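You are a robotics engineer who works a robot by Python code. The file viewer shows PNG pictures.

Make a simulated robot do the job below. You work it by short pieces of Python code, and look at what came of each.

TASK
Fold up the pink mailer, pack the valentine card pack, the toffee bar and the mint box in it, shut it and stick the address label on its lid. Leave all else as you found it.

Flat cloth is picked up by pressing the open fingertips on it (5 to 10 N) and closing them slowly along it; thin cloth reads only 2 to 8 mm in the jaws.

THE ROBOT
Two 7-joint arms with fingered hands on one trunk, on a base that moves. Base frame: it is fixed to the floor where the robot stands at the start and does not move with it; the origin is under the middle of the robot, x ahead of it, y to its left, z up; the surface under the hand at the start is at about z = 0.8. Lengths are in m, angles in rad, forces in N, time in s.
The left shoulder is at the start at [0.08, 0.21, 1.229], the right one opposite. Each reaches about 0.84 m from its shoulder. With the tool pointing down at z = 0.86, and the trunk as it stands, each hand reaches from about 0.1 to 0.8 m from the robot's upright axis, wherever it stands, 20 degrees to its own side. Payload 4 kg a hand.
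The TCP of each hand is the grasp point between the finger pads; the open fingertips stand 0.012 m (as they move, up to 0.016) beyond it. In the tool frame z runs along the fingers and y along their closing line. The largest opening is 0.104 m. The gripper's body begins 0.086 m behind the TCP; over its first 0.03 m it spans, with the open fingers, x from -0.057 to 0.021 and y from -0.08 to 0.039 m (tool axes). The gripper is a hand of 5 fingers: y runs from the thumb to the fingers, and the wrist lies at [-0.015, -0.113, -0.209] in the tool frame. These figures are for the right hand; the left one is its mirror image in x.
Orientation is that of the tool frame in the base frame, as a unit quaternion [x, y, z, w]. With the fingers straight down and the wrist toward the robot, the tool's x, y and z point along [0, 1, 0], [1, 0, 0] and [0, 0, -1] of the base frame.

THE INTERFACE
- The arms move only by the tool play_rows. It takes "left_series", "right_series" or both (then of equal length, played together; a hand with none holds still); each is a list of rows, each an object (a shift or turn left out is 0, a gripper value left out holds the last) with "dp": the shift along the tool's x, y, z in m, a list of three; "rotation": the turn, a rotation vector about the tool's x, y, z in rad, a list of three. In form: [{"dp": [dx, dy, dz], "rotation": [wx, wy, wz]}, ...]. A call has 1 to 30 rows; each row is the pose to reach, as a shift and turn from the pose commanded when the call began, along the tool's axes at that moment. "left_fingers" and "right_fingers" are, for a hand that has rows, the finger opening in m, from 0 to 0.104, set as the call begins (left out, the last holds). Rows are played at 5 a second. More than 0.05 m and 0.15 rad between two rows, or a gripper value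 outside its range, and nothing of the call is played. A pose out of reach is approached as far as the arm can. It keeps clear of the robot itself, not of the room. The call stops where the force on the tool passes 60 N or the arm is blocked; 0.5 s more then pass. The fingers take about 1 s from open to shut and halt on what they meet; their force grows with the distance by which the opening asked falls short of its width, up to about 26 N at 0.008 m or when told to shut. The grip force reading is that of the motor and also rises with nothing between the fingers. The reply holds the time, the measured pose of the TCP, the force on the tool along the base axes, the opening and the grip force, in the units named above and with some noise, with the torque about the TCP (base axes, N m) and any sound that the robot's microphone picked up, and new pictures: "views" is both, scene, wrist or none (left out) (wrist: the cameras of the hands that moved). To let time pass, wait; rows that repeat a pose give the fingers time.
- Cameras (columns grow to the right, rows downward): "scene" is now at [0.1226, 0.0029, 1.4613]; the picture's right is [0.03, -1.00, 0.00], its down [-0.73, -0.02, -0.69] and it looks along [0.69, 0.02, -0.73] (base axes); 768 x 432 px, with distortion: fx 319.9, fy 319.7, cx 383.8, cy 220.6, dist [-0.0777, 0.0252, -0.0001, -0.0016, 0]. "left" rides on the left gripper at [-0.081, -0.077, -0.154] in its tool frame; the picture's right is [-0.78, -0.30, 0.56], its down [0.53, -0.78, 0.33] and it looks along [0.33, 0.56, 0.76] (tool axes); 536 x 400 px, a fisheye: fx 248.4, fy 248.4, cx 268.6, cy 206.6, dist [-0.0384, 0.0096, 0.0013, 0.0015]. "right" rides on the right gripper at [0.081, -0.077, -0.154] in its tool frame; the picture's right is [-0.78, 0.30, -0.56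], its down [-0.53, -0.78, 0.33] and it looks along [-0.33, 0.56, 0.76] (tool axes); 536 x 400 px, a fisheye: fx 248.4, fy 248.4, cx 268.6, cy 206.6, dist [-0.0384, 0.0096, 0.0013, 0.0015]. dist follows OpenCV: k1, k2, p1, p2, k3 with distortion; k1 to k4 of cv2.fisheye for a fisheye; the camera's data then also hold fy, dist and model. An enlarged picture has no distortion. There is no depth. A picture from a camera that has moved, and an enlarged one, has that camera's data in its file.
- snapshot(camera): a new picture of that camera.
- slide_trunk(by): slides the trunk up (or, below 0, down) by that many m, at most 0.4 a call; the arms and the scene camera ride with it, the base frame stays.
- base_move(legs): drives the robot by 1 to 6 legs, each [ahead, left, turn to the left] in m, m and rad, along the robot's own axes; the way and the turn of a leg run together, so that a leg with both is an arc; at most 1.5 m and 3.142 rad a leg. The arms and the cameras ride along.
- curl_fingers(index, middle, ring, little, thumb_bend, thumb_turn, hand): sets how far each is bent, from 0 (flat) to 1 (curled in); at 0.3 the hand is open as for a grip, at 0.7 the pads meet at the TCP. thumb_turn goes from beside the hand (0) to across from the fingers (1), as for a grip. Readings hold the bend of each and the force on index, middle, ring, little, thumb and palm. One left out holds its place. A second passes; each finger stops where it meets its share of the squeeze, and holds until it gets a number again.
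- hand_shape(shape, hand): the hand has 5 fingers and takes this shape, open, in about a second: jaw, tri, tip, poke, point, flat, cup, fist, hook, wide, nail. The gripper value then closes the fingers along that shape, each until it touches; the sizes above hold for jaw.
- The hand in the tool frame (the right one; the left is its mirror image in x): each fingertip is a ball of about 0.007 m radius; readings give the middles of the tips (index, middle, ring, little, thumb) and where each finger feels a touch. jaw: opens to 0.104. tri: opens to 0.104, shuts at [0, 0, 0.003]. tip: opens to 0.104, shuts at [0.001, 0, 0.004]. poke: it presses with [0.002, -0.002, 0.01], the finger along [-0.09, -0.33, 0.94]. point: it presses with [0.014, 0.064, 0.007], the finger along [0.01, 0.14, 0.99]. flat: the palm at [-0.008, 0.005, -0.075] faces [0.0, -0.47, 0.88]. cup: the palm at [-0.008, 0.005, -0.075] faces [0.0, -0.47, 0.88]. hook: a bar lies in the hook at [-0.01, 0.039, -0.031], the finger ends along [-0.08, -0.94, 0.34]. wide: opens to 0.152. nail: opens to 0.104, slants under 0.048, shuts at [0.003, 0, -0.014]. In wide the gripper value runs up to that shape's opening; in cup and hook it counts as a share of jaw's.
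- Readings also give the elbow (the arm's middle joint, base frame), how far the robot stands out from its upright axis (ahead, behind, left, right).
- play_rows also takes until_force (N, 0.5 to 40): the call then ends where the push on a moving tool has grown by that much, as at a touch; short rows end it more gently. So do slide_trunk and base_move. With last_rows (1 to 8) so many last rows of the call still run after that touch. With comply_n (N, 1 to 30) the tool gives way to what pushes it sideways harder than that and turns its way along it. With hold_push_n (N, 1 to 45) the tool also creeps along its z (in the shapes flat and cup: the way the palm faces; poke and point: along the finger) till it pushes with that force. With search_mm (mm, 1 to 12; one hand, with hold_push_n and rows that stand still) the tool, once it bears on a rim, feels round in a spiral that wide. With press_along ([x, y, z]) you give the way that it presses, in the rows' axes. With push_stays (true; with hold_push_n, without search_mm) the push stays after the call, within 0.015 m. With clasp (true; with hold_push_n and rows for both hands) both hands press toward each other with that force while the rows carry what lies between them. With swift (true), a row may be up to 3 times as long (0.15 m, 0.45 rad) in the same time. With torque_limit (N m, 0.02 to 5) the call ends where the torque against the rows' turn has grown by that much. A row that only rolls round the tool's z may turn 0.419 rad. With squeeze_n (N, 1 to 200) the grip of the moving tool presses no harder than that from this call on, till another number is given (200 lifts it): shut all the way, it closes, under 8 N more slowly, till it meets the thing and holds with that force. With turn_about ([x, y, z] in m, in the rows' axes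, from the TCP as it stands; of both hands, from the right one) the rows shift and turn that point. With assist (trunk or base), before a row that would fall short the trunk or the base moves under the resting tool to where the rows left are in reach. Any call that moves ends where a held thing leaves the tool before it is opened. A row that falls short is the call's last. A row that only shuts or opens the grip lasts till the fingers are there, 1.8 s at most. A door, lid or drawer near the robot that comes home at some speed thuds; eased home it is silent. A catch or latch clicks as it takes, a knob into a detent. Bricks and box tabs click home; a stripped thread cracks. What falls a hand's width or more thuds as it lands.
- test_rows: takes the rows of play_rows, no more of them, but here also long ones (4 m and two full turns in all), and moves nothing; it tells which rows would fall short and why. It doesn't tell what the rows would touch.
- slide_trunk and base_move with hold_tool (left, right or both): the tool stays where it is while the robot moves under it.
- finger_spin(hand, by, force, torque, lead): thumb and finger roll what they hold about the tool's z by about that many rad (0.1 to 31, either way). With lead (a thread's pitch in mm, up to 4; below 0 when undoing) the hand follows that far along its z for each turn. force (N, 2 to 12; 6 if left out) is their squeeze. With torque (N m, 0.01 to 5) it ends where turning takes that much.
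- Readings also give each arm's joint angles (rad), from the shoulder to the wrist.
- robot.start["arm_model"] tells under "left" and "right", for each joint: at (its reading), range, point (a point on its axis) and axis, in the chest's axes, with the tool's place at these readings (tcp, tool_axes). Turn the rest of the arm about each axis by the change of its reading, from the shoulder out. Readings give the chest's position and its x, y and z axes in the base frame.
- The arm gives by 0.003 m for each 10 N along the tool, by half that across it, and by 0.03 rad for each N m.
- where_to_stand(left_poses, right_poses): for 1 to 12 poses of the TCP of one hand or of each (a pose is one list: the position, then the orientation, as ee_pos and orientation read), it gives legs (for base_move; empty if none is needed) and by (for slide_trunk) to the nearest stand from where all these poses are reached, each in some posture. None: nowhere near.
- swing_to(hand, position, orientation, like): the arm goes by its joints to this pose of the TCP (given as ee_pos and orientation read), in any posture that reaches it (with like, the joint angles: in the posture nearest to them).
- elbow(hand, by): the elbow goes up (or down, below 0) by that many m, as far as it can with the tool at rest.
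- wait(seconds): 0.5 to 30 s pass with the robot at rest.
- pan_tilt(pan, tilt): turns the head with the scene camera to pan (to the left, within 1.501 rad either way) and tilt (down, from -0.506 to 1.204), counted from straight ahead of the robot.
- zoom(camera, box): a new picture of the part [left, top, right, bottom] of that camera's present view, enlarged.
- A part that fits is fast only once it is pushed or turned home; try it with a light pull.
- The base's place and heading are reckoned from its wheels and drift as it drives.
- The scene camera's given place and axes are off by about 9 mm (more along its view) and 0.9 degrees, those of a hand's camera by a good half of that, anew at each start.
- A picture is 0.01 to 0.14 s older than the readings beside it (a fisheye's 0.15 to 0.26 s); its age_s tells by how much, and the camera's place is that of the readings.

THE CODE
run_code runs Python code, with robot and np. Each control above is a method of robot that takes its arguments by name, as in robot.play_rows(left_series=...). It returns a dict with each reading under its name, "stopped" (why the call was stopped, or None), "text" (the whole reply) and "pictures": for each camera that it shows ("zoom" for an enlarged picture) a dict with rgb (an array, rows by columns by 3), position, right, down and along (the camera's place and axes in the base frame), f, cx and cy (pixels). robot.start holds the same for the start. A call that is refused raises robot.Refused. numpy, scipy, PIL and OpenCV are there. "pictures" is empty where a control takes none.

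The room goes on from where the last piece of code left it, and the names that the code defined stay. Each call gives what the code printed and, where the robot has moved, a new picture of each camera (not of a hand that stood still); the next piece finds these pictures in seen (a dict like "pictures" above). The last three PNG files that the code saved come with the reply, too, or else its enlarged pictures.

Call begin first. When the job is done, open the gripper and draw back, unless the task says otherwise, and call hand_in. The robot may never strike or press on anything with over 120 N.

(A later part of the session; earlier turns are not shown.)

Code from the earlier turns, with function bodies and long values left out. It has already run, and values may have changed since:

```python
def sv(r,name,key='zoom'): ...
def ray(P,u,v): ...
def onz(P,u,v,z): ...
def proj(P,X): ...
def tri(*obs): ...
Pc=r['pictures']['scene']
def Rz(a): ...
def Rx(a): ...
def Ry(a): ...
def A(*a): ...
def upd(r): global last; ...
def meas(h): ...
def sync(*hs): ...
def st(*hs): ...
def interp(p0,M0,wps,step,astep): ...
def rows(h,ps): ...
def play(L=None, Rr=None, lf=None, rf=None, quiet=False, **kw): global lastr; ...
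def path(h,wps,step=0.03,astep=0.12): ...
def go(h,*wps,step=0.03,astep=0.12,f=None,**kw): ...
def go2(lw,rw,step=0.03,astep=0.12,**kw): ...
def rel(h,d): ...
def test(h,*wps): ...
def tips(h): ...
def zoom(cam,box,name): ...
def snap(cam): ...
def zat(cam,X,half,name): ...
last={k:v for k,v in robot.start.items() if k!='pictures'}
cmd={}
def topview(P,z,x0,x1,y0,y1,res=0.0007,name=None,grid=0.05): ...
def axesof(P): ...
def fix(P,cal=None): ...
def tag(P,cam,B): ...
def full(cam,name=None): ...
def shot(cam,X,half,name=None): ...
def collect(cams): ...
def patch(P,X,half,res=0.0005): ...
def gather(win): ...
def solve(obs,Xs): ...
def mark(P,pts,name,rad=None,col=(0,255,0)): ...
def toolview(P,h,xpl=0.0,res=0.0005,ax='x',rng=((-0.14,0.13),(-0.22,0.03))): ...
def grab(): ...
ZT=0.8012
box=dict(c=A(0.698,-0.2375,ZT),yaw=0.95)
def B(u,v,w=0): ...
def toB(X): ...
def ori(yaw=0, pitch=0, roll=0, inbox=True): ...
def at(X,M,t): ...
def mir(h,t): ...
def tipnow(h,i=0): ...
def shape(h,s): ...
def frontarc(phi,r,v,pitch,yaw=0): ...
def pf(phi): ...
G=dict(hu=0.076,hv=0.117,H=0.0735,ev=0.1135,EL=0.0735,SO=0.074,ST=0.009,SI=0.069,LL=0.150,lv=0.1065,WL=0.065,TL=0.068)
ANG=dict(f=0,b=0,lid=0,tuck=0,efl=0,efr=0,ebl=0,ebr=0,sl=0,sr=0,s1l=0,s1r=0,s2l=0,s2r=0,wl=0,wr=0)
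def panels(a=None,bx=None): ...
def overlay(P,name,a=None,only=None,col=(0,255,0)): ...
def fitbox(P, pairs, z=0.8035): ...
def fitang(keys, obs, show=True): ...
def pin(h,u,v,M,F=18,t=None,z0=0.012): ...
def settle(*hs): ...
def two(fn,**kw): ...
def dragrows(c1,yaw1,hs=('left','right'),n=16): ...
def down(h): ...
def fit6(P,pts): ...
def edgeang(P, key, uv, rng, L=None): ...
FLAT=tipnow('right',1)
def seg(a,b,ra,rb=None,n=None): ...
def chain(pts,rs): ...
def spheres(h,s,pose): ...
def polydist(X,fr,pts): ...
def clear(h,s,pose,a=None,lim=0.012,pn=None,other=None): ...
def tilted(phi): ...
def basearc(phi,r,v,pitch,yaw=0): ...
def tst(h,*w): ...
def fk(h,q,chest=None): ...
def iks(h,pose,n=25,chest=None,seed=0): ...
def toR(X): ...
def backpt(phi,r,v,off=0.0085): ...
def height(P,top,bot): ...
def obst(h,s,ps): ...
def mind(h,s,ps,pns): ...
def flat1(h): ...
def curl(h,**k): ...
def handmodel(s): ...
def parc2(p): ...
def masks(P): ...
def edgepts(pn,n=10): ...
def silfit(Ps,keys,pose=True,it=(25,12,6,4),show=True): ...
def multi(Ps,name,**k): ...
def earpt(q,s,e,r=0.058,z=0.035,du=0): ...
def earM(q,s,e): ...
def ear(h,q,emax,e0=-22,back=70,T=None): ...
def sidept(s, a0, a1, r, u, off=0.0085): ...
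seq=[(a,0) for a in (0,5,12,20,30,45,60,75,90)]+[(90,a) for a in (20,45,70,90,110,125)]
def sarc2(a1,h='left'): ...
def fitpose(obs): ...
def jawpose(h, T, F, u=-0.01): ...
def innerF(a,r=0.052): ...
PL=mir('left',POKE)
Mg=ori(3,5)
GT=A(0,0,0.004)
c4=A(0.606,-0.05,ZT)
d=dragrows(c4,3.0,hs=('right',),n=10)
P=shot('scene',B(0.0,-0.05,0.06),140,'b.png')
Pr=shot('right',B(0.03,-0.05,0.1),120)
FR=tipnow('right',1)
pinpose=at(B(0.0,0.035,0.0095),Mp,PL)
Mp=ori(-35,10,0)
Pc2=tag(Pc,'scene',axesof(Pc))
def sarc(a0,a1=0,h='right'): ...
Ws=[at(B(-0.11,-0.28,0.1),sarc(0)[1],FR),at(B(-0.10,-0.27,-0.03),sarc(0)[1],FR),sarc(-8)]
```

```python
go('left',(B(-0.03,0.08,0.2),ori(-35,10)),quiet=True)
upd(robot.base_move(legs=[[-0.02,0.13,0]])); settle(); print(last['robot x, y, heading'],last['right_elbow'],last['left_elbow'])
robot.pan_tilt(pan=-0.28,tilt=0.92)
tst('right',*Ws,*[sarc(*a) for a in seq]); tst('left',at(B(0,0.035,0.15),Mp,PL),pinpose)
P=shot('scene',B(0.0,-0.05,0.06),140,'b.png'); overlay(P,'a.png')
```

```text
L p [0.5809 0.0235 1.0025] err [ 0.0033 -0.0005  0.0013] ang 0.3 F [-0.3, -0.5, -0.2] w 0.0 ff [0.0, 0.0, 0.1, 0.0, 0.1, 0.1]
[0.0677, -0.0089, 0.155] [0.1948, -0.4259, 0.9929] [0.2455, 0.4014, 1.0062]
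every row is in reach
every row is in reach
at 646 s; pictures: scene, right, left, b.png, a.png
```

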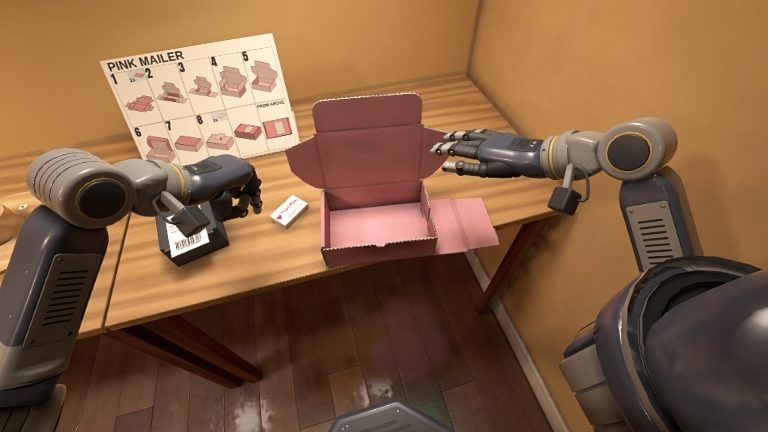

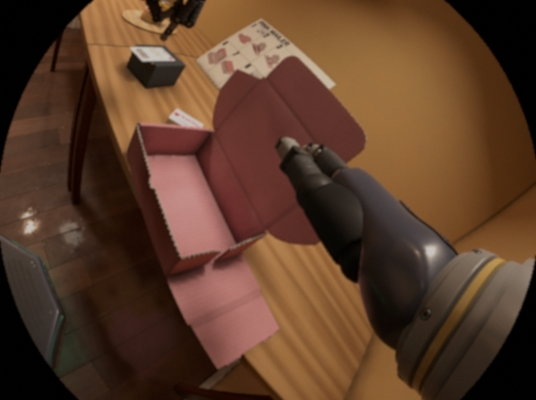

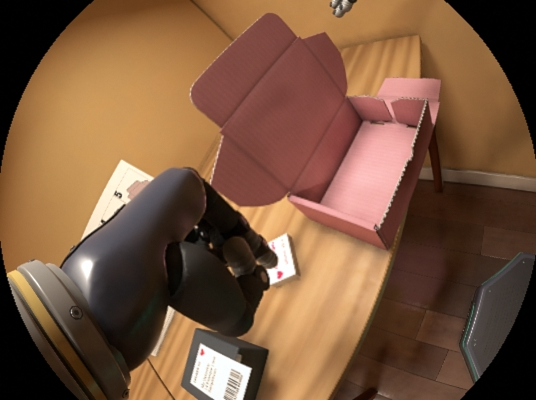

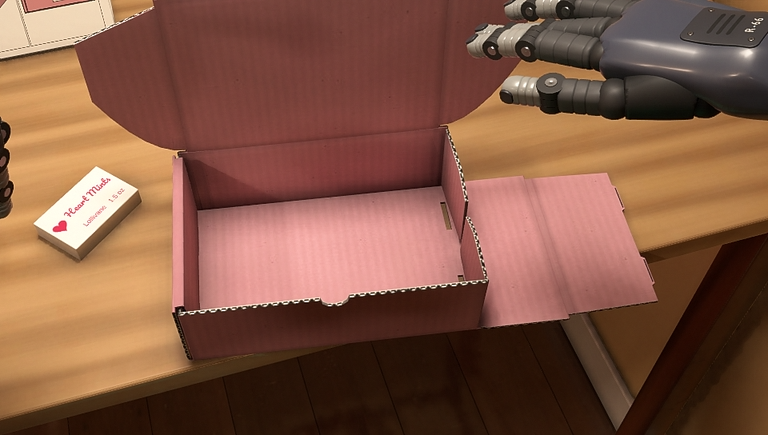

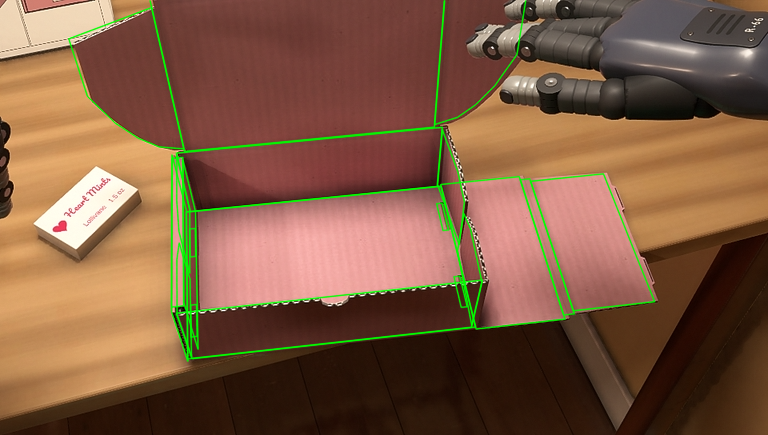

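```python
fitpose([(P,(0.0405,-0.1117,0.0026),(446.5,215.5)),(P,(-0.071,-0.269,0.0026),(657.5,301)),(P,(0.071,-0.269,0.0026),(608,173)),(P,(-0.078,0.118,0.001),(191,360)),(P,(0.074,0.107,0.0026),(198,210))])
Mp=ori(-45,18,0); pinpose=at(B(0.003,0.03,0.0095),Mp,PL); print(clear('left','poke',pinpose,lim=0.015))
go('left',at(B(0,0.03,0.15),Mp,PL),quiet=True); settle('left'); pin('left',0.003,0.03,Mp,F=16)
Ws=[at(B(-0.11,-0.28,0.1),sarc(0)[1],FR),at(B(-0.10,-0.27,-0.03),sarc(0)[1],FR),sarc(-8)]
go('right',at(B(-0.06,-0.26,0.2),sarc(0)[1],FR),Ws[0],quiet=True); print(last['right_elbow'])
go('right',Ws[1],quiet=True); upd(robot.wait(seconds=0.6)); settle('right'); print(last['right_elbow'])
go('right',Ws[2],step=0.01,quiet=True); print(toB(tips('right'))[:3].ravel())
for grp in ([(a,0) for a in (-4,0,5,12,20,30,38,45)],[(a,0) for a in (55,65,75,85,90)]+[(90,a) for a in (15,30,45)]):
    ps=path('right',[sarc(*a) for a in grp],step=0.008,astep=0.07); play(Rr=ps+[ps[-1]]*3); st(); print(last['right_elbow'])
P=shot('scene',B(0.0,-0.08,0.07),110,'b.png'); overlay(P,'a.png',dict(sr=90,s1r=45)); shot('left',B(0,-0.11,0.07),110,'c.png')
```

```text
{'c': array([ 0.6067, -0.0594,  0.8012]), 'yaw': np.float64(-0.8359353989101175)} d [-0.     -0.0031 -0.1933] res [-0.7 -0.3  0.8 -0.1 -0.9 -0.2 -1.4  0.1  2.4  0.5]
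index/base:0 index/table:2
L p [ 0.6097 -0.0264  0.9553] err [ 0.0018 -0.0006  0.0011] ang 0.2 F [0.3, 0.4, 0.8] w 0.0 ff [0.0, 0.0, 0.0, 0.0, 0.0, 0.0]
L p [ 0.6095 -0.0281  0.8257] err [-0.0007 -0.0011  0.0007] ang 0.2 F [0.9, -0.8, 0.5] w 0.0 ff [0.0, 0.0, 0.0, 0.1, 0.1, 0.0]
STOPPED stopped in row 5 (left hand): the force on the tool changed by as much as was asked; the commanded pose now lies on the row's line, as far along as the tool got
L p [ 0.6095 -0.0268  0.8128] err [0. 0. 0.] ang 0.0 F [-0.5, 1.1, 1.1] w 0.0 ff [0.3, 0.1, 0.0, 0.0, 0.0, 0.1]
>> left_mean force: [-1.11, 1.22, 13.94] | left_touch: [[-0.0047, 0.0016, 0.0108], -, -, -, -] | right_mean force: [-0.09, 0.0, 0.0]
L p [ 0.6116 -0.0279  0.8127] err [0. 0. 0.] ang 0.0 F [-0.7, 0.3, 15.8] w 0.0 ff [15.6, 0.0, 0.0, 0.1, 0.0, 0.1]
tip [0.003  0.0298 0.0093]
R p [ 0.4223 -0.3801  0.84  ] err [ 0.0011 -0.0019  0.001 ] ang 0.3 F [-0.3, -0.3, 0.2] w 0.0959 ff [0.1, 0.0, 0.0, 0.1, 0.1, 0.0]
[0.1785, -0.2361, 0.8962]
R p [ 0.4302 -0.3694  0.7115] err [-0.0012 -0.0011  0.0025] ang 0.2 F [-0.3, -0.3, -0.1] w 0.0959 ff [0.0, 0.1, 0.0, 0.1, 0.1, 0.1]
[0.18, -0.2244, 0.8915]
R p [ 0.4793 -0.3504  0.7037] err [-0.0005 -0.0015 -0.0018] ang 0.2 F [0.1, -0.4, -0.1] w 0.0959 ff [0.0, 0.0, 0.0, 0.0, 0.0, 0.0]
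[-0.075  -0.2404 -0.028  -0.0519 -0.2513 -0.0329 -0.0456 -0.2742 -0.0284]
>> left_mean force: [-3.38, 2.98, 15.1] | left_touch: [[-0.003, 0.0008, 0.0086], -, -, -, -] | right_mean force: [-0.13, -0.64, -0.42] | right_touch: [[0.0159, 0.1049, -0.0231], -, -, -, -]
L p [ 0.6111 -0.0275  0.8107] err [-0.0005  0.0004 -0.002 ] ang 0.3 F [-3.1, 2.9, 15.3] w 0.0 ff [15.1, 0.1, 0.1, 0.1, 0.0, 0.0]
R p [ 0.5295 -0.3369  0.825 ] err [ 0.0009 -0.0011 -0.0007] ang 0.3 F [0.3, -0.4, -0.2] w 0.0 ff [0.9, 0.0, 0.0, 0.0, 0.0, 0.0]
[0.2053, -0.2846, 0.9049]
>> left_mean force: [4.07, -2.2, 16.2] | left_touch: [[-0.0078, -0.001, 0.0076], -, -, -, -] | right_mean force: [0.08, -1.1, 1.59] | right_touch: [-, [-0.009, 0.1099, -0.0169], -, -, -]
L p [ 0.6138 -0.0272  0.8106] err [ 0.0022  0.0007 -0.0021] ang 0.6 F [7.1, -0.4, 16.6] w 0.0 ff [16.9, 0.1, 0.0, 0.0, 0.0, 0.0]
R p [ 0.5797 -0.2373  0.8784] err [ 0.0008 -0.0008 -0.0003] ang 0.7 F [-0.3, -1.4, 2.6] w 0.0 ff [0.1, 2.1, 0.1, 0.0, 0.0, 0.0]
[0.306, -0.3408, 0.9553]
at 672 s; pictures: scene, right, left, b.png, a.png, c.png
```

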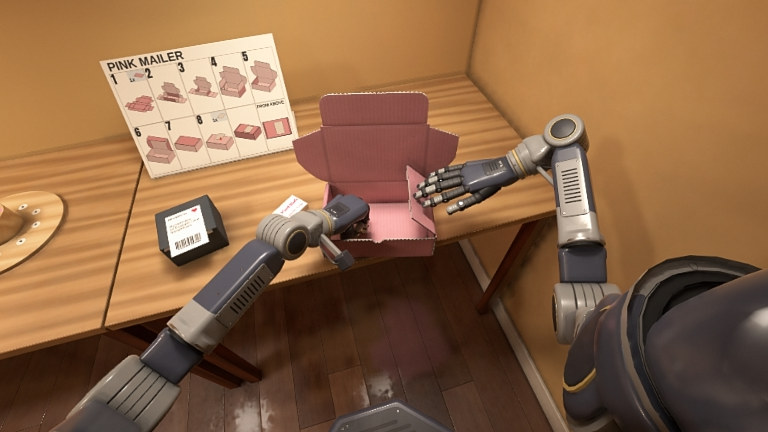

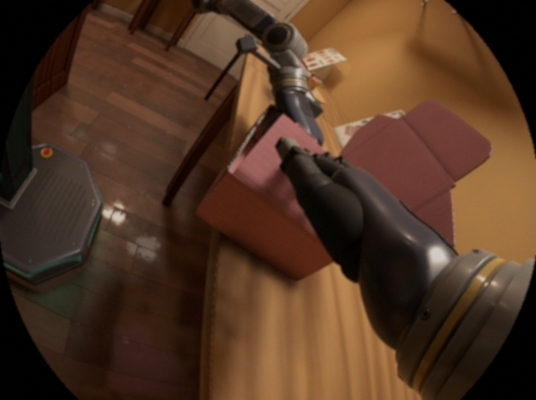

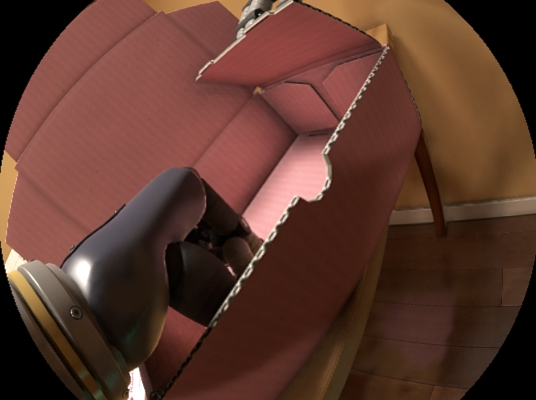

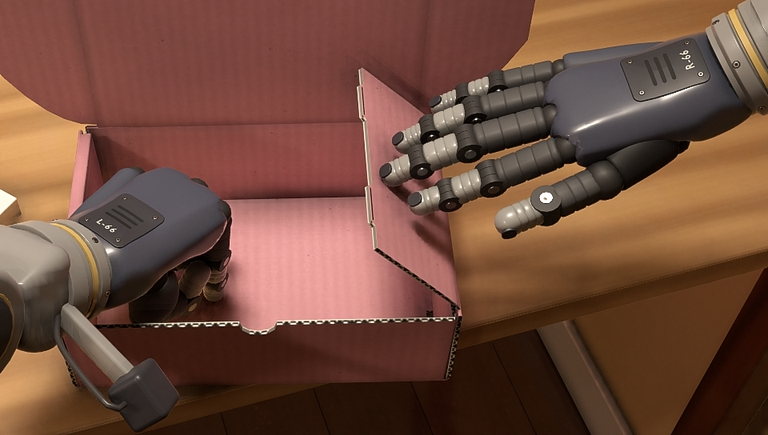

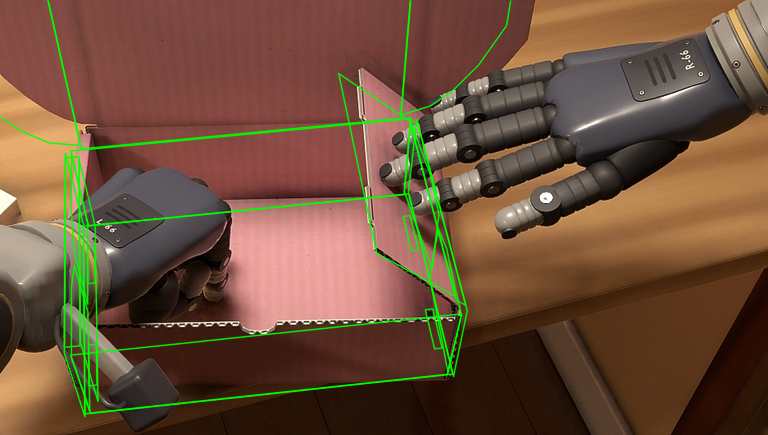

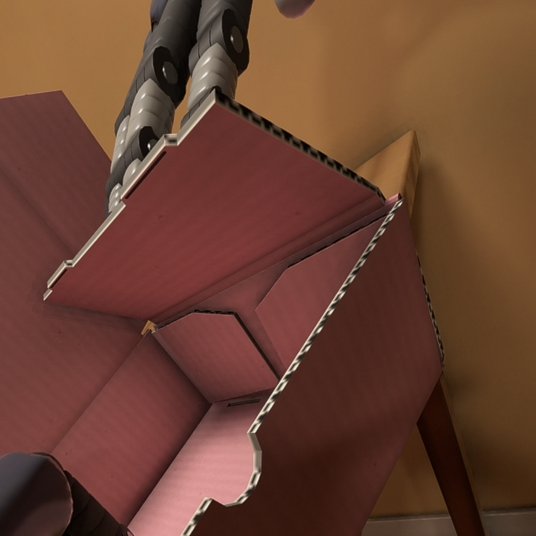

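```python
upd(robot.wait(seconds=0.6)); st(); print(last['left_bend'],toB(tips('left')[0]))
P=shot('scene',B(0.0,-0.04,0.05),130,'b.png')
```

```text
L p [ 0.6109 -0.0296  0.8109] err [-0.0007 -0.0017 -0.0018] ang 0.2 F [1.3, -2.2, 16.6] w 0.0 ff [16.7, 0.0, 0.0, 0.1, 0.1, 0.1]
R p [ 0.5788 -0.2391  0.8779] err [-0.0001 -0.0026 -0.0008] ang 0.7 F [-0.9, 0.1, 1.9] w 0.0 ff [0.1, 2.1, 0.0, 0.0, 0.0, 0.0]
[0.72, 0.93, 0.95, 0.96, 1.0, 1.0] [-0.0005  0.03    0.0071]
at 673 s; pictures: scene, left, b.png
```

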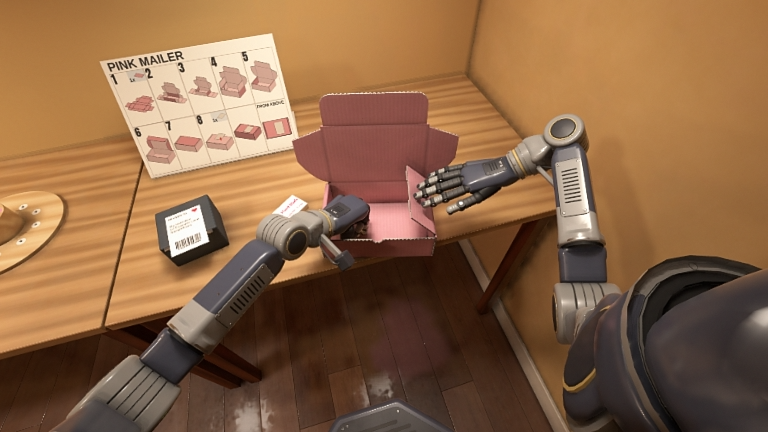

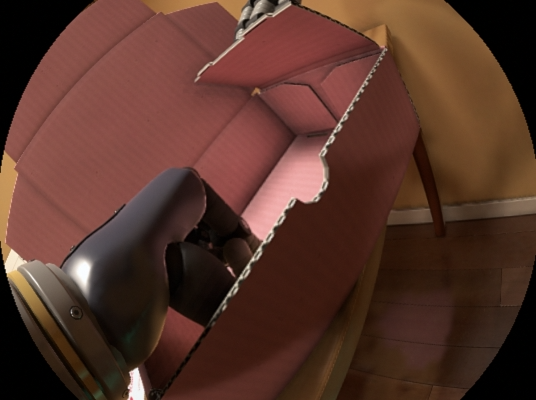

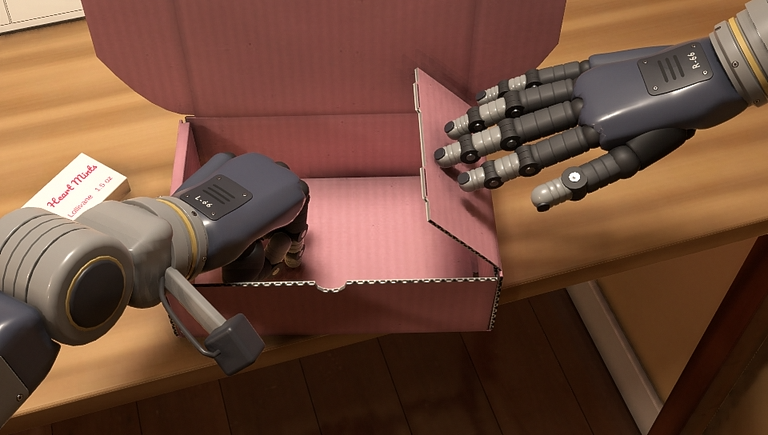

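```python
fitpose([(P,(-0.078,-0.118,0.001),(493,331)),(P,(-0.079,-0.117,0.075),(501,277)),(P,(-0.079,0,0.0748),(330,282)),(P,(0.079,0.113,0.075),(185,117))])
overlay(P,'a.png',dict(sr=90,s1r=45))
ps=path('right',[sarc(90,a) for a in (55,65,75,90,100,110,120,130)],step=0.008,astep=0.07); play(Rr=ps+[ps[-1]]*3); st(); print(toB(tips('right'))[1])
shot('left',B(0,-0.11,0.05),110,'c.png')
ps=path('right',[sarc(90,a) for a in (115,100,85)]+[at(sidept(-1,80,70,0.055,-0.005),sarc(90,70)[1],FR),at(sidept(-1,65,60,0.055,-0.005,0.02),sarc(90,60)[1],FR)],step=0.01,astep=0.09); play(Rr=ps,quiet=True)
go('right',rel('right',Rz(box['yaw'])@A(0,-0.03,0.06)),(B(-0.01,-0.2,0.2),ori(85,20)),quiet=True); print(last['right_elbow'])
shape('right','jaw'); play(Rr=[cmd['right']]*4,rf=0.056,quiet=True); settle('right')
P=shot('scene',B(0.0,-0.04,0.05),130,'b.png')
```

```text
{'c': array([ 0.6149, -0.0625,  0.8012]), 'yaw': np.float64(-6.2387390952808826)} d [ 0.0082 -0.0031 -5.4028] res [-2.2 -0.1 -0.3 -0.3  0.9 -0.7  1.7  2.2]
>> left_mean force: [-4.94, 2.03, 16.26] | left_touch: [[-0.0044, 0.0013, 0.0093], -, -, -, -] | right_mean force: [0.4, 1.19, 2.34] | right_touch: [[0.0108, 0.0936, -0.0186], [-0.0116, 0.1036, -0.0135], [-0.0334, 0.0949, -0.0185], -, -]
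L p [ 0.6097 -0.0282  0.8101] err [-0.0019 -0.0003 -0.0026] ang 0.2 F [-5.2, 0.9, 16.1] w 0.0 ff [16.6, 0.0, 0.0, 0.0, 0.1, 0.0]
R p [ 0.5703 -0.2375  0.8573] err [ 0.0001 -0.0009 -0.0002] ang 0.6 F [-0.1, 1.0, 1.5] w 0.0957 ff [0.5, 1.1, 0.6, 0.0, 0.1, 0.0]
[-0.0106 -0.072   0.0485]
R p [ 0.583  -0.2627  0.9989] err [-0.0002 -0.0025 -0.0023] ang 0.3 F [0.7, -0.2, -1.3] w 0.0003 ff [0.0, 0.0, 0.0, 0.0, 0.0, 0.0]
[0.2993, -0.4181, 1.0135]
at 686 s; pictures: scene, right, a.png, c.png, b.png
```

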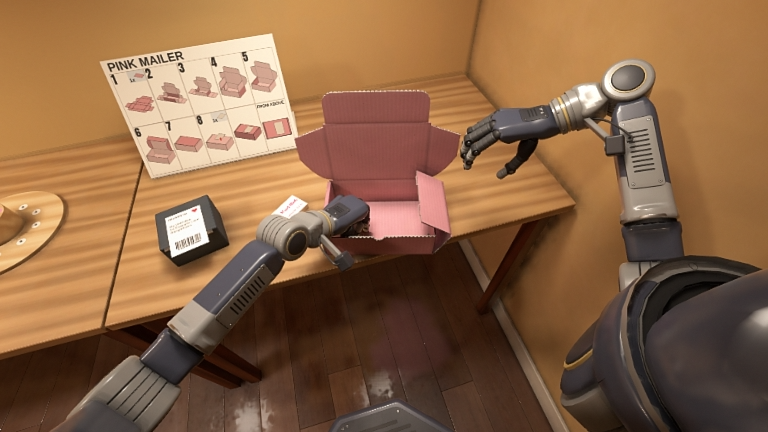

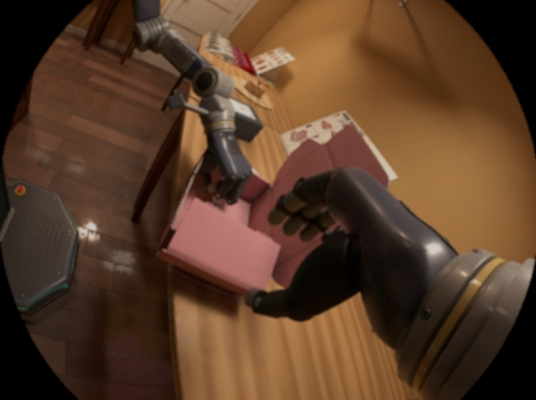

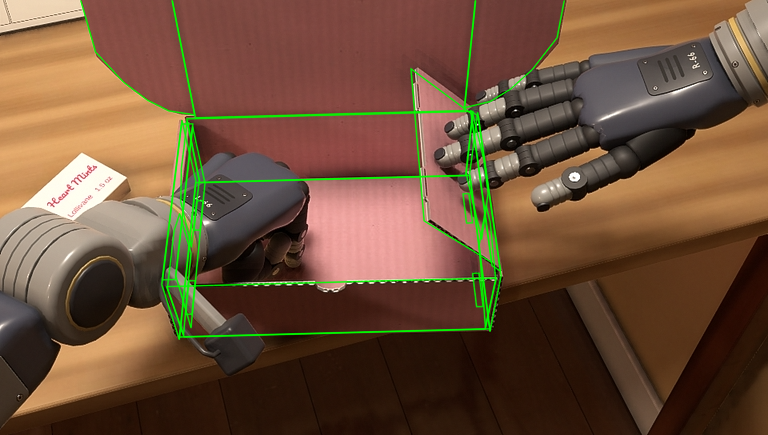

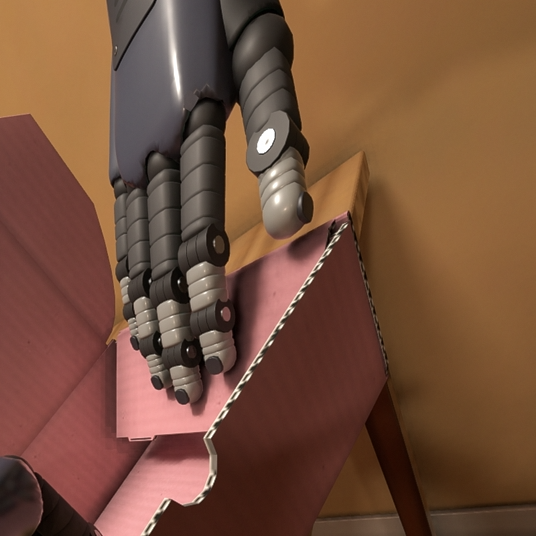

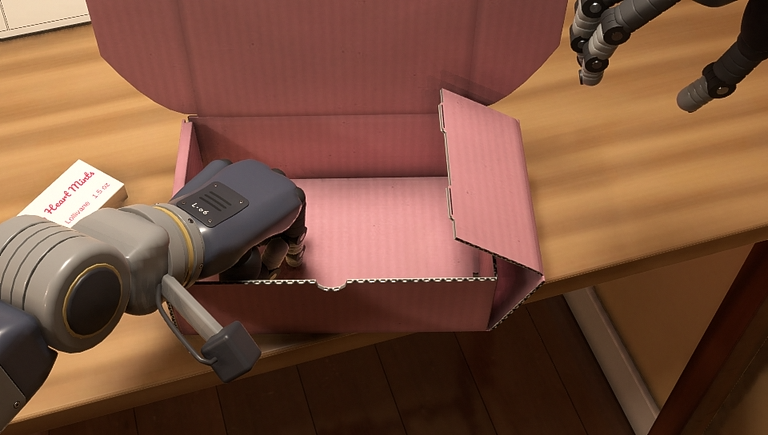

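```python
fitpose([(P,(-0.078,-0.117,0.001),(490,330)),(P,(-0.079,-0.1145,0.0748),(496,278)),(P,(-0.079,0,0.0748),(331,282)),(P,(0.079,0.113,0.075),(186,118))])
ANG.update(sr=62,s1r=44,s2r=44); overlay(P,'a.png')
ST2=[((0.175,0.085),(0.122,0.132)),((0.158,0.058),(0.105,0.106)),((0.140,0.055),(0.082,0.096)),((0.1275,0.052),innerF(90)),((0.128,0.046),innerF(112)),((0.1285,0.04),innerF(135))]
J=[jawpose('right',T,F) for T,F in ST2]
for ps,w in J: print(clear('right',w,ps,lim=-0.02,other=('poke',meas('left'))))
tst('right',*[j[0] for j in J])
go('right',(J[0][0][0]+Rz(box['yaw'])@A(0,-0.02,0.03),J[0][0][1]),f=0.056,quiet=True); settle('right'); print(last['right_elbow'])
go('right',J[0][0],J[1][0],J[2][0],J[3][0],step=0.008,astep=0.06)
for k in (4,5): go('right',J[k][0],J[k][0],step=0.005,astep=0.05,f=J[k][1],squeeze_n=200)
print(toB(tips('right'))[[0,1,4]].ravel())
shot('left',B(0,-0.11,0.04),110,'c.png')
```

```text
{'c': array([ 0.6205, -0.0654,  0.8012]), 'yaw': np.float64(-6.327947725478753)} d [ 0.0056 -0.0029 -0.0892] res [-1.5  0.9  0.2 -1.2 -0.  -1.1  1.5  2.2]






every row is in reach
R p [ 0.5915 -0.2315  0.9404] err [-0.0003  0.0023 -0.0015] ang 0.2 F [-0.7, 1.0, 0.5] w 0.0558 ff [0.0, 0.0, 0.0, 0.1, 0.1, 0.0]
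[0.2965, -0.3838, 0.977]
>> left_touch: [[-0.0018, 0.0028, 0.0081], -, -, -, -] | right_touch: [-, [-0.0092, 0.0342, 0.0123], -, -, [0.0002, -0.0305, 0.0062]]
R p [ 0.6004 -0.1619  0.8734] err [ 0.0006 -0.0005  0.0015] ang 0.6 F [0.7, -0.9, 1.0] w 0.0569 ff [0.1, 0.6, 0.0, 0.0, 0.7, 0.0]
>> left_touch: [[-0.0017, 0.0027, 0.0077], -, -, -, -] | right_touch: [[0.0054, 0.0254, 0.0078], [-0.0073, 0.0286, 0.0111], -, -, [-0.0003, -0.0241, 0.0051]]
R p [ 0.6005 -0.1619  0.8594] err [ 0.0006 -0.0012  0.0004] ang 0.5 F [0.4, -1.6, 2.2] w 0.0463 ff [0.4, 0.5, 0.0, 0.0, 1.2, 0.1]
>> left_touch: [[-0.0016, 0.0027, 0.0078], -, -, -, -] | right_touch: [[0.006, 0.021, 0.008], -, [-0.0261, 0.0178, 0.0037], -, [-0.0001, -0.0201, 0.0033]]
R p [ 0.6002 -0.1653  0.8487] err [ 0.0007 -0.0013  0.0023] ang 0.4 F [-0.2, -0.4, 2.1] w 0.0384 ff [0.9, 0.1, 0.4, 0.0, 0.7, 0.1]
[-0.0162 -0.0769  0.0459  0.002  -0.0755  0.047  -0.0095 -0.1278  0.0419]
at 695 s; pictures: scene, right, a.png, c.png
```

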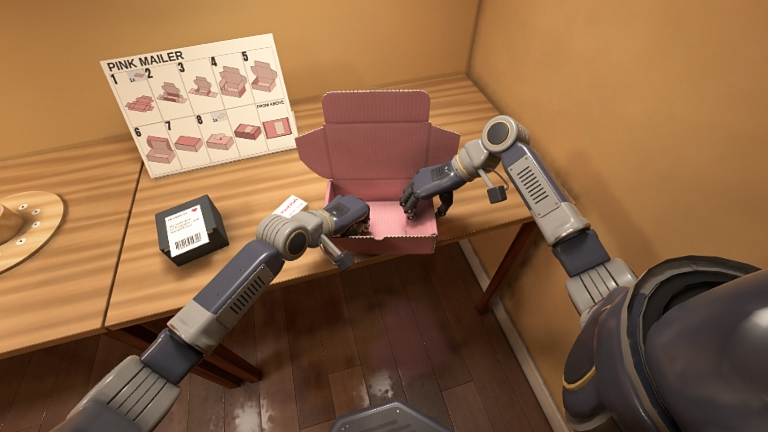

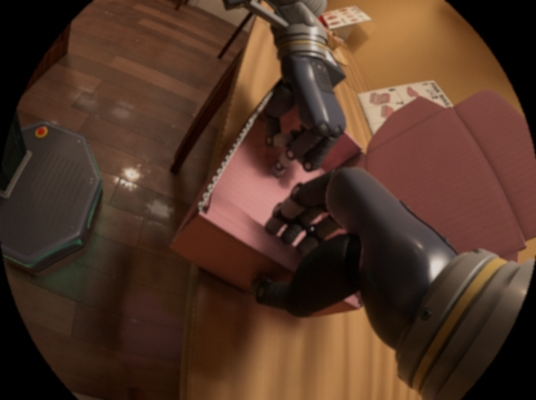

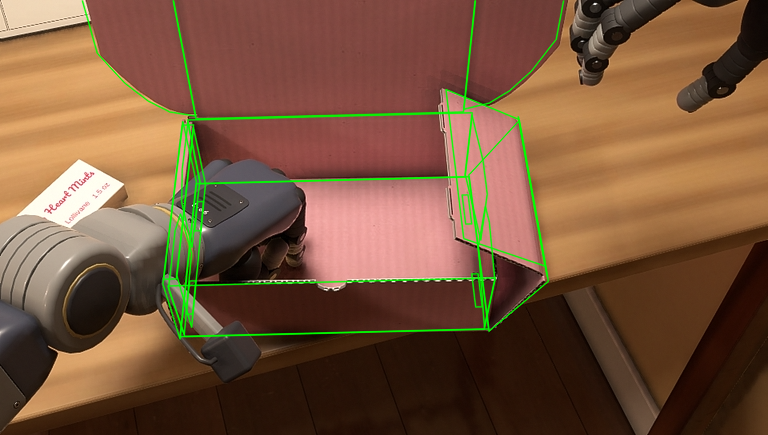

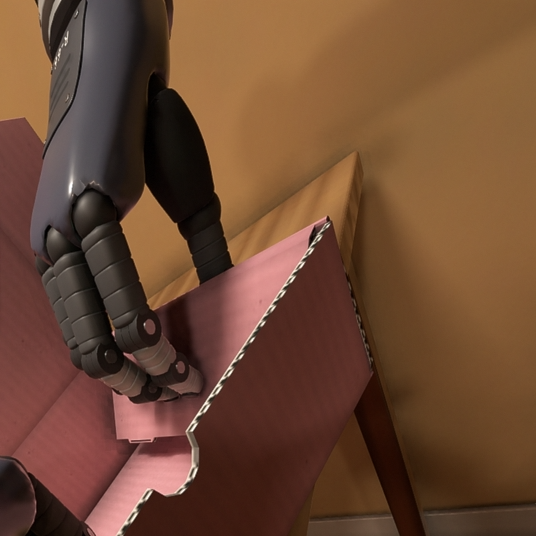

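```python
for T,F in (((0.1268,0.032),(0.083,0.033)),((0.1265,0.027),(0.092,0.027))):
    ps,w=jawpose('right',T,F); go('right',ps,ps,step=0.004,astep=0.05,f=w); print(w,toB(tips('right'))[[0,1,4]].ravel())
ps,w=jawpose('right',(0.1265,0.031),(0.099,0.031)); go('right',ps,ps,ps,ps,ps,step=0.002,f=0.0); print(toB(tips('right'))[[0,1,4]].ravel())
r=upd(robot.wait(seconds=1.5)); st('right'); print(r['text'].split('\n')[-1])
shot('left',B(0,-0.11,0.03),90,'c.png'); shot('scene',B(0,-0.1,0.04),60,'b.png')
```

```text
>> left_touch: [[-0.0018, 0.0032, 0.0077], -, -, -, -] | right_touch: [[0.0063, 0.0138, 0.0058], [-0.011, 0.0135, 0.0059], -, -, [0.0003, -0.0129, 0.0024]]
R p [ 0.5989 -0.1707  0.8388] err [-0.0001 -0.002   0.0021] ang 0.2 F [-0.4, -2.0, 3.2] w 0.0301 ff [2.4, 0.6, 0.0, 0.0, 5.6, 0.0]
0.029311414037896555 [-0.0157 -0.0873  0.0348  0.0012 -0.0875  0.0353 -0.0096 -0.1255  0.0341]
>> left_touch: [[-0.0024, 0.0032, 0.0083], -, -, -, -] | right_touch: [[0.0057, 0.0124, 0.0047], [-0.0096, 0.013, 0.0046], [-0.0266, 0.0124, 0.0008], -, [-0.0007, -0.0095, 0.0019]]
R p [ 0.6012 -0.1733  0.8371] err [ 0.0027 -0.0004  0.0059] ang 0.7 F [-1.5, -0.2, 12.6] w 0.0241 ff [10.6, 5.1, 1.2, 0.0, 16.5, 0.0]
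0.020000000000000004 [-0.0133 -0.0914  0.0334  0.0024 -0.0912  0.0328 -0.0072 -0.1246  0.0331]
>> left_mean force: [1.59, -2.37, 15.58] | left_touch: [[-0.0018, 0.0033, 0.0074], -, -, -, -] | right_mean force: [0.28, 3.79, 5.7] | right_touch: [[0.0056, 0.0131, 0.0048], [-0.0102, 0.0133, 0.0054], [-0.027, 0.0106, 0.0012], -, [0.0003, -0.0096, 0.0019]]
R p [ 0.5991 -0.176   0.8398] err [0.001  0.0004 0.0046] ang 0.9 F [0.4, 3.8, 6.0] w 0.0199 ff [12.8, 7.8, 3.1, 0.0, 19.7, 0.0]
[-0.0149 -0.095   0.0358  0.0019 -0.0954  0.036  -0.0079 -0.1263  0.0368]
R p [ 0.5991 -0.176   0.8398] err [0.001  0.0004 0.0046] ang 0.9 F [0.7, 3.3, 5.5] w 0.0199 ff [12.7, 7.8, 3.0, 0.1, 19.7, 0.0]
head pan, tilt: [-0.278, 0.922]
at 701 s; pictures: scene, right, c.png, b.png
```

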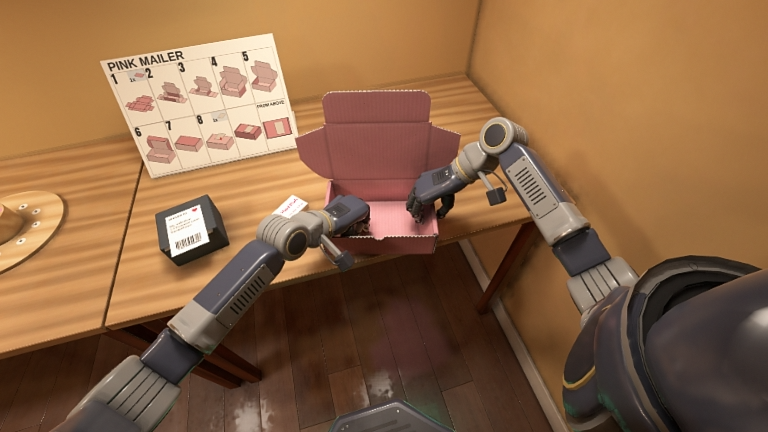

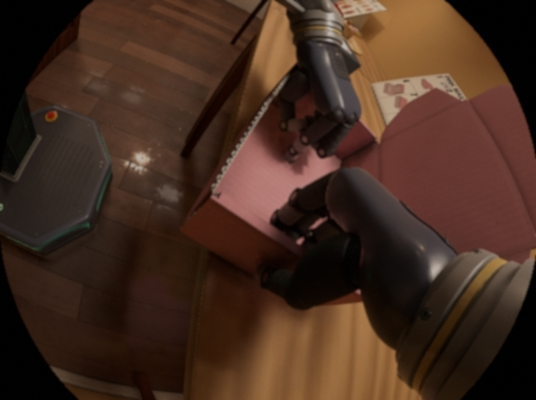

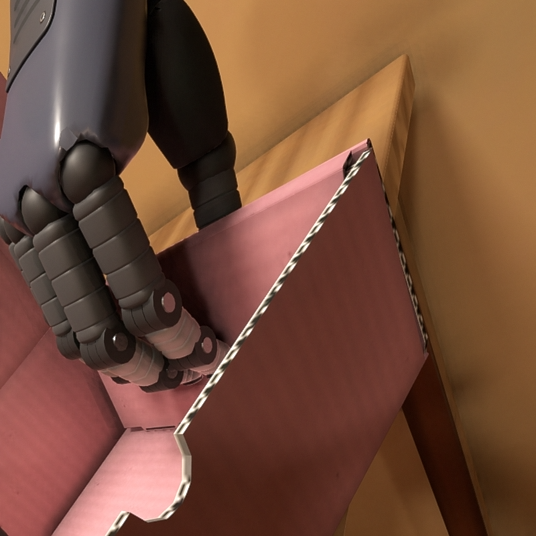

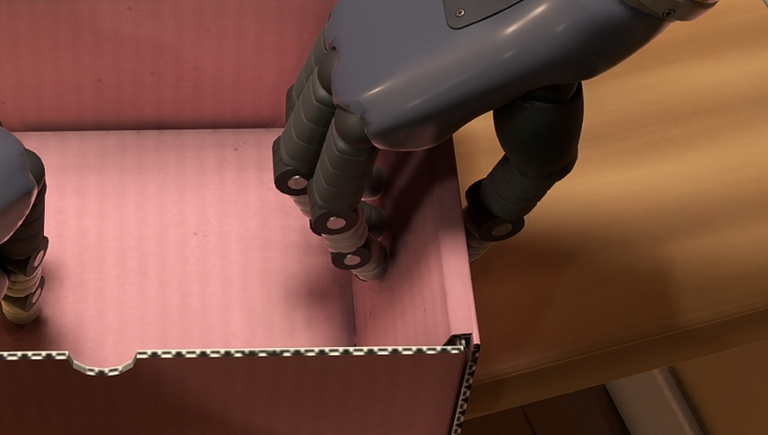

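```python
for k in range(4):
    p=rel('right',Rz(box['yaw'])@A(0,0.001 if k<2 else 0,0.003)); go('right',p,p,p,p,p,p,p,step=0.002)
    if last['right_width']<0.010: break
print(toB(tips('right'))[[0,1,4]].ravel())
shot('scene',B(0,-0.1,0.04),60,'b.png')
```

```text
>> left_mean force: [2.15, -1.68, 15.63] | left_touch: [[-0.0018, 0.0026, 0.0087], -, -, -, -] | right_mean force: [-1.31, -0.04, -0.18] | right_touch: [[0.0052, 0.0092, 0.0028], [-0.0113, 0.0068, 0.003], [-0.0271, 0.0086, -0.0004], -, [-0.0001, -0.0077, 0.002]]
R p [ 0.599  -0.1771  0.8383] err [ 0.0008 -0.0017  0.0001] ang 0.4 F [-2.2, -2.0, -0.7] w 0.0153 ff [10.4, 5.8, 0.7, 0.0, 19.1, 0.0]
>> left_mean force: [1.57, 0.84, 16.39] | left_touch: [[-0.0014, 0.0035, 0.0086], -, -, -, -] | right_mean force: [-1.39, -3.68, 0.45] | right_touch: [[0.0037, 0.0042, 0.0036], [-0.0113, 0.0039, 0.003], -, [-0.0436, 0.0037, -0.013], [-0.0009, -0.0049, 0.0019]]
R p [ 0.5995 -0.1773  0.8392] err [ 0.0011 -0.0029 -0.002 ] ang 0.3 F [-1.7, -3.4, 0.4] w 0.0072 ff [10.6, 5.5, 0.2, 1.3, 20.6, 0.0]
[-0.0127 -0.1046  0.0347  0.0038 -0.1031  0.0349 -0.0075 -0.1238  0.0359]
at 704 s; pictures: scene, right, b.png
```

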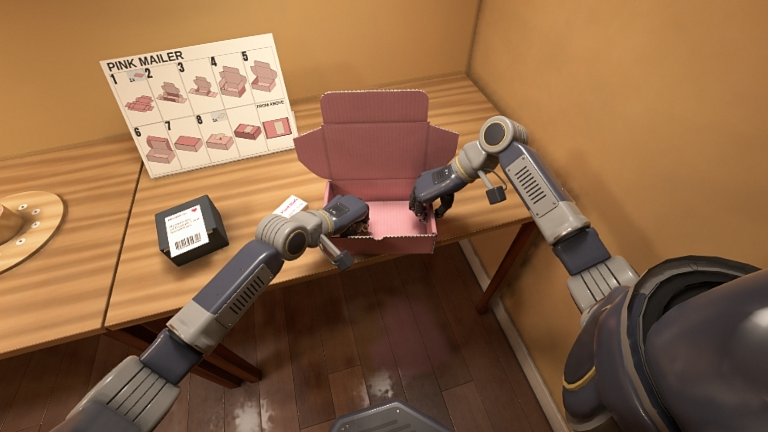

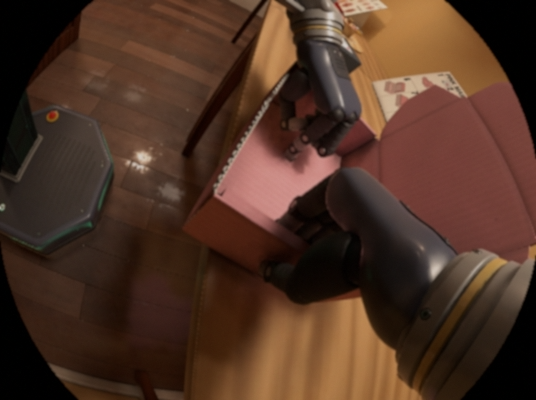

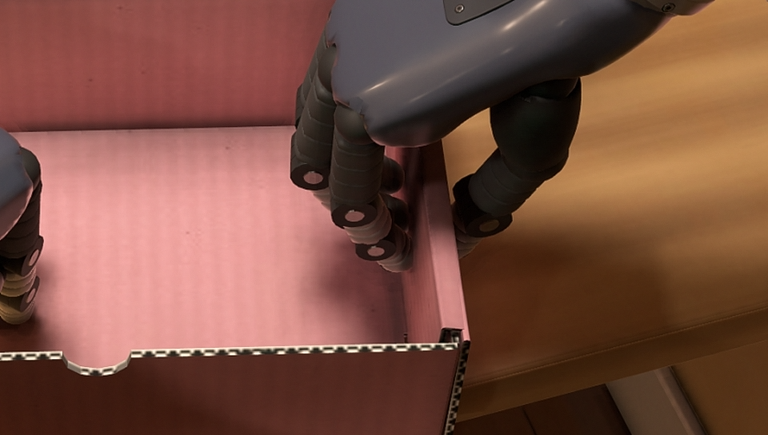

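```python
print(meas('right'), meas('left'))
print(cmd)
import inspect
print(G); print(ANG); print(box)
```

```text
(array([ 0.5995, -0.1773,  0.8392]), array([[-0.9944,  0.1058,  0.0001],
       [ 0.1058,  0.9944,  0.002 ],
       [ 0.0001,  0.002 , -1.    ]])) (array([ 0.613 , -0.0282,  0.8094]), array([[ 0.7134,  0.661 ,  0.2328],
       [ 0.7008, -0.675 , -0.2308],
       [ 0.0046,  0.3278, -0.9448]]))
{'left': (array([ 0.6116, -0.0279,  0.8127]), array([[ 0.718 ,  0.6566,  0.2309],
       [ 0.696 , -0.6788, -0.2341],
       [ 0.003 ,  0.3288, -0.9444]])), 'right': (array([ 0.5984, -0.1744,  0.8412]), array([[-0.9939,  0.1102,  0.    ],
       [ 0.1102,  0.9939,  0.    ],
       [ 0.    ,  0.    , -1.    ]]))}
{'hu': 0.076, 'hv': 0.117, 'H': 0.0735, 'ev': 0.1135, 'EL': 0.0735, 'SO': 0.074, 'ST': 0.009, 'SI': 0.069, 'LL': 0.15, 'lv': 0.1065, 'WL': 0.065, 'TL': 0.068}
{'f': 87.37075135618714, 'b': 86.76931770766282, 'lid': 0.33700223367970683, 'tuck': 0, 'efl': 90, 'efr': 88, 'ebl': 90, 'ebr': 86, 'sl': 90, 'sr': 62, 's1l': 90, 's1r': 44, 's2l': 90, 's2r': 44, 'wl': -3.351911686058149, 'wr': -5.4955582228495645}
{'c': array([ 0.6205, -0.0654,  0.8012]), 'yaw': np.float64(-6.327947725478753)}
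at 704 s; pictures: none, as the robot has not moved
```

```python
p,M=cmd['right']
play(Rr=[(p+[0,0,-0.002],M)]*2); print(lastr['text'][-300:] if isinstance(lastr,dict) and 'text' in lastr else '')
play(Rr=[(p+[0,0,-0.002],M)]*5, rf=0.035); print(lastr['text'] if 'text' in lastr else lastr.keys())
```

```text
>> left_touch: [[-0.0024, 0.0017, 0.0076], -, -, -, -] | right_touch: [[0.004, 0.0035, 0.0029], [-0.0114, 0.0041, 0.0026], [-0.0265, 0.0034, -0.0003], [-0.0439, 0.0047, -0.0118], [-0.0011, -0.0052, 0.0019]]
094]
trunk travel left (down, up): [-0.567, 0.273]
robot x, y, heading: [0.0677, -0.009, 0.155]
stands out: [0.584, 0.27, 0.356, 0.461]
chest position: [0.0722, -0.0129, 1.1918]
chest axes: [[0.9882, 0.1531, -0.0008], [-0.1531, 0.9882, 0.0009], [0.0009, -0.0007, 1.0]]
head pan, tilt: [-0.278, 0.922]
>> left_mean force: [0.57, 1.5, 16.33] | left_touch: [[-0.0009, 0.0032, 0.0082], -, -, -, -] | right_mean force: [-0.12, 0.2, 0.13] | heard: click, click
t: 708.5
left_ee_pos: [0.6125, -0.0278, 0.8093]
left_orientation: [0.913, 0.372, 0.065, 0.154]
left_wrist_force: [1.0, 1.4, 16.2]
left_mean force: [0.57, 1.5, 16.33]
left_still pressing with: 16
left_moment: [-0.11, -0.03, 0.0]
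left_width: 0.0
left_grasp_force: 0.0
left_shape: poke
left_bend: [0.68, 0.93, 0.95, 0.96, 1.0, 1.0]
left_finger forces: [16.1, 0.0, 0.0, 0.0, 0.1, 0.0]
left_fingertips: [[-0.0018, 0.0032, 0.0042], [0.0095, -0.0038, -0.047], [0.025, -0.0072, -0.0556], [0.0367, -0.0082, -0.061], [-0.006, -0.003, -0.0407]]
left_touch: [[-0.0009, 0.0032, 0.0082], -, -, -, -]
left_joint angles: [0.302, 0.667, -1.208, 1.306, 0.799, -0.606, -0.225]
left_elbow: [0.2712, 0.3037, 0.9523]
right_ee_pos: [0.5996, -0.1787, 0.839]
right_orientation: [0.051, 0.999, 0.001, 0.001]
right_wrist_force: [-0.7, -0.2, -0.5]
right_mean force: [-0.12, 0.2, 0.13]
right_moment: [0.01, -0.01, -0.01]
right_width: 0.0338
right_grasp_force: 0.1
right_shape: jaw
right_bend: [0.57, 0.57, 0.57, 0.57, 0.57, 1.0]
right_finger forces: [0.0, 0.0, 0.0, 0.0, 0.0, 0.0]
right_fingertips: [[0.0071, 0.024, 0.0037], [-0.0116, 0.0234, 0.0035], [-0.0274, 0.025, -0.0003], [-0.0422, 0.0275, -0.0125], [-0.0011, -0.0262, 0.002]]
right_joint angles: [0.944, 0.827, -1.054, 1.307, 1.314, -1.513, -1.203]
right_elbow: [0.3186, -0.3726, 0.9782]
right joints allow a turn about the tool's z of: [2.618, -2.094]
trunk travel left (down, up): [-0.567, 0.273]
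robot x, y, heading: [0.0677, -0.009, 0.155]
stands out: [0.584, 0.27, 0.356, 0.461]
chest position: [0.0702, -0.0124, 1.1923]
chest axes: [[0.9882, 0.1533, -0.001], [-0.1533, 0.9882, 0.0003], [0.0011, -0.0001, 1.0]]
head pan, tilt: [-0.278, 0.922]
heard: click, click
at 709 s; pictures: scene, right
```

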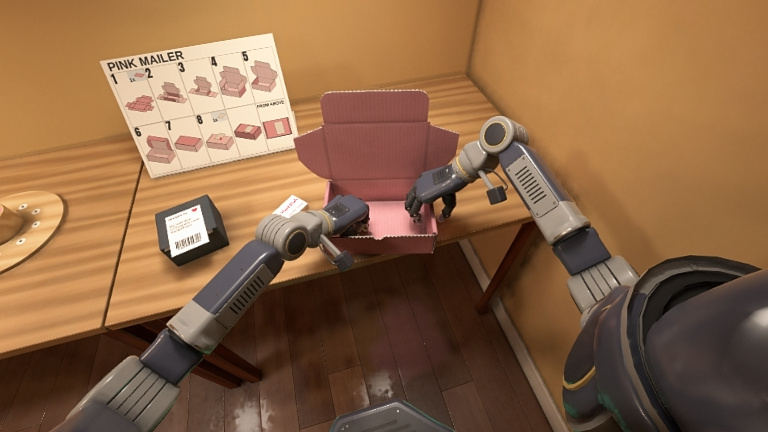

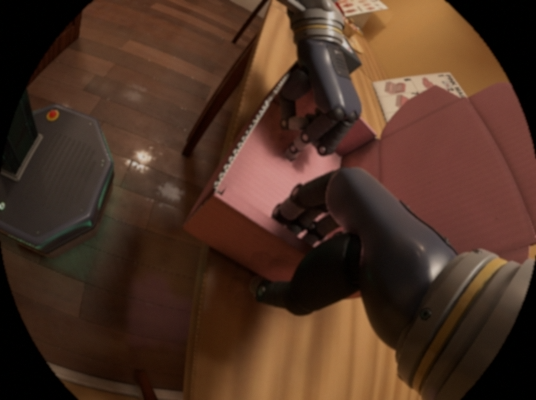

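```python
p,M=cmd['right']
go('right',(p+[0,0,0.09],M),step=0.015)
ANG.update(sr=90,s1r=90,s2r=90,ebr=90,efr=90)
p,M=cmd['left']
go('left',(p+[0,0,0.035],M),step=0.012); settle('left')
P1=full('scene','a.png'); P2=full('right','b.png'); P3=full('left','c.png')
multi([P1,P2,P3],'m.png')
print(meas('left')[0],meas('right')[0])
```

```text
>> left_touch: [[-0.0017, 0.0022, 0.008], -, -, -, -]
R p [ 0.599  -0.1748  0.9299] err [ 0.0006 -0.0004  0.0007] ang 0.2 F [0.5, -0.1, 0.0] w 0.0338 ff [0.1, 0.0, 0.1, 0.1, 0.0, 0.0]
!! off left [-0.0005 -0.0012 -0.0134]
L p [ 0.6111 -0.0291  0.8343] err [0. 0. 0.] ang 0.0 F [-0.2, 0.2, 0.5] w 0.0 ff [0.1, 0.0, 0.1, 0.0, 0.1, 0.0]
[ 0.6107 -0.0293  0.8339] [ 0.6006 -0.1758  0.9293]
at 712 s; pictures: scene, right, left, b.png, c.png, m.png
```

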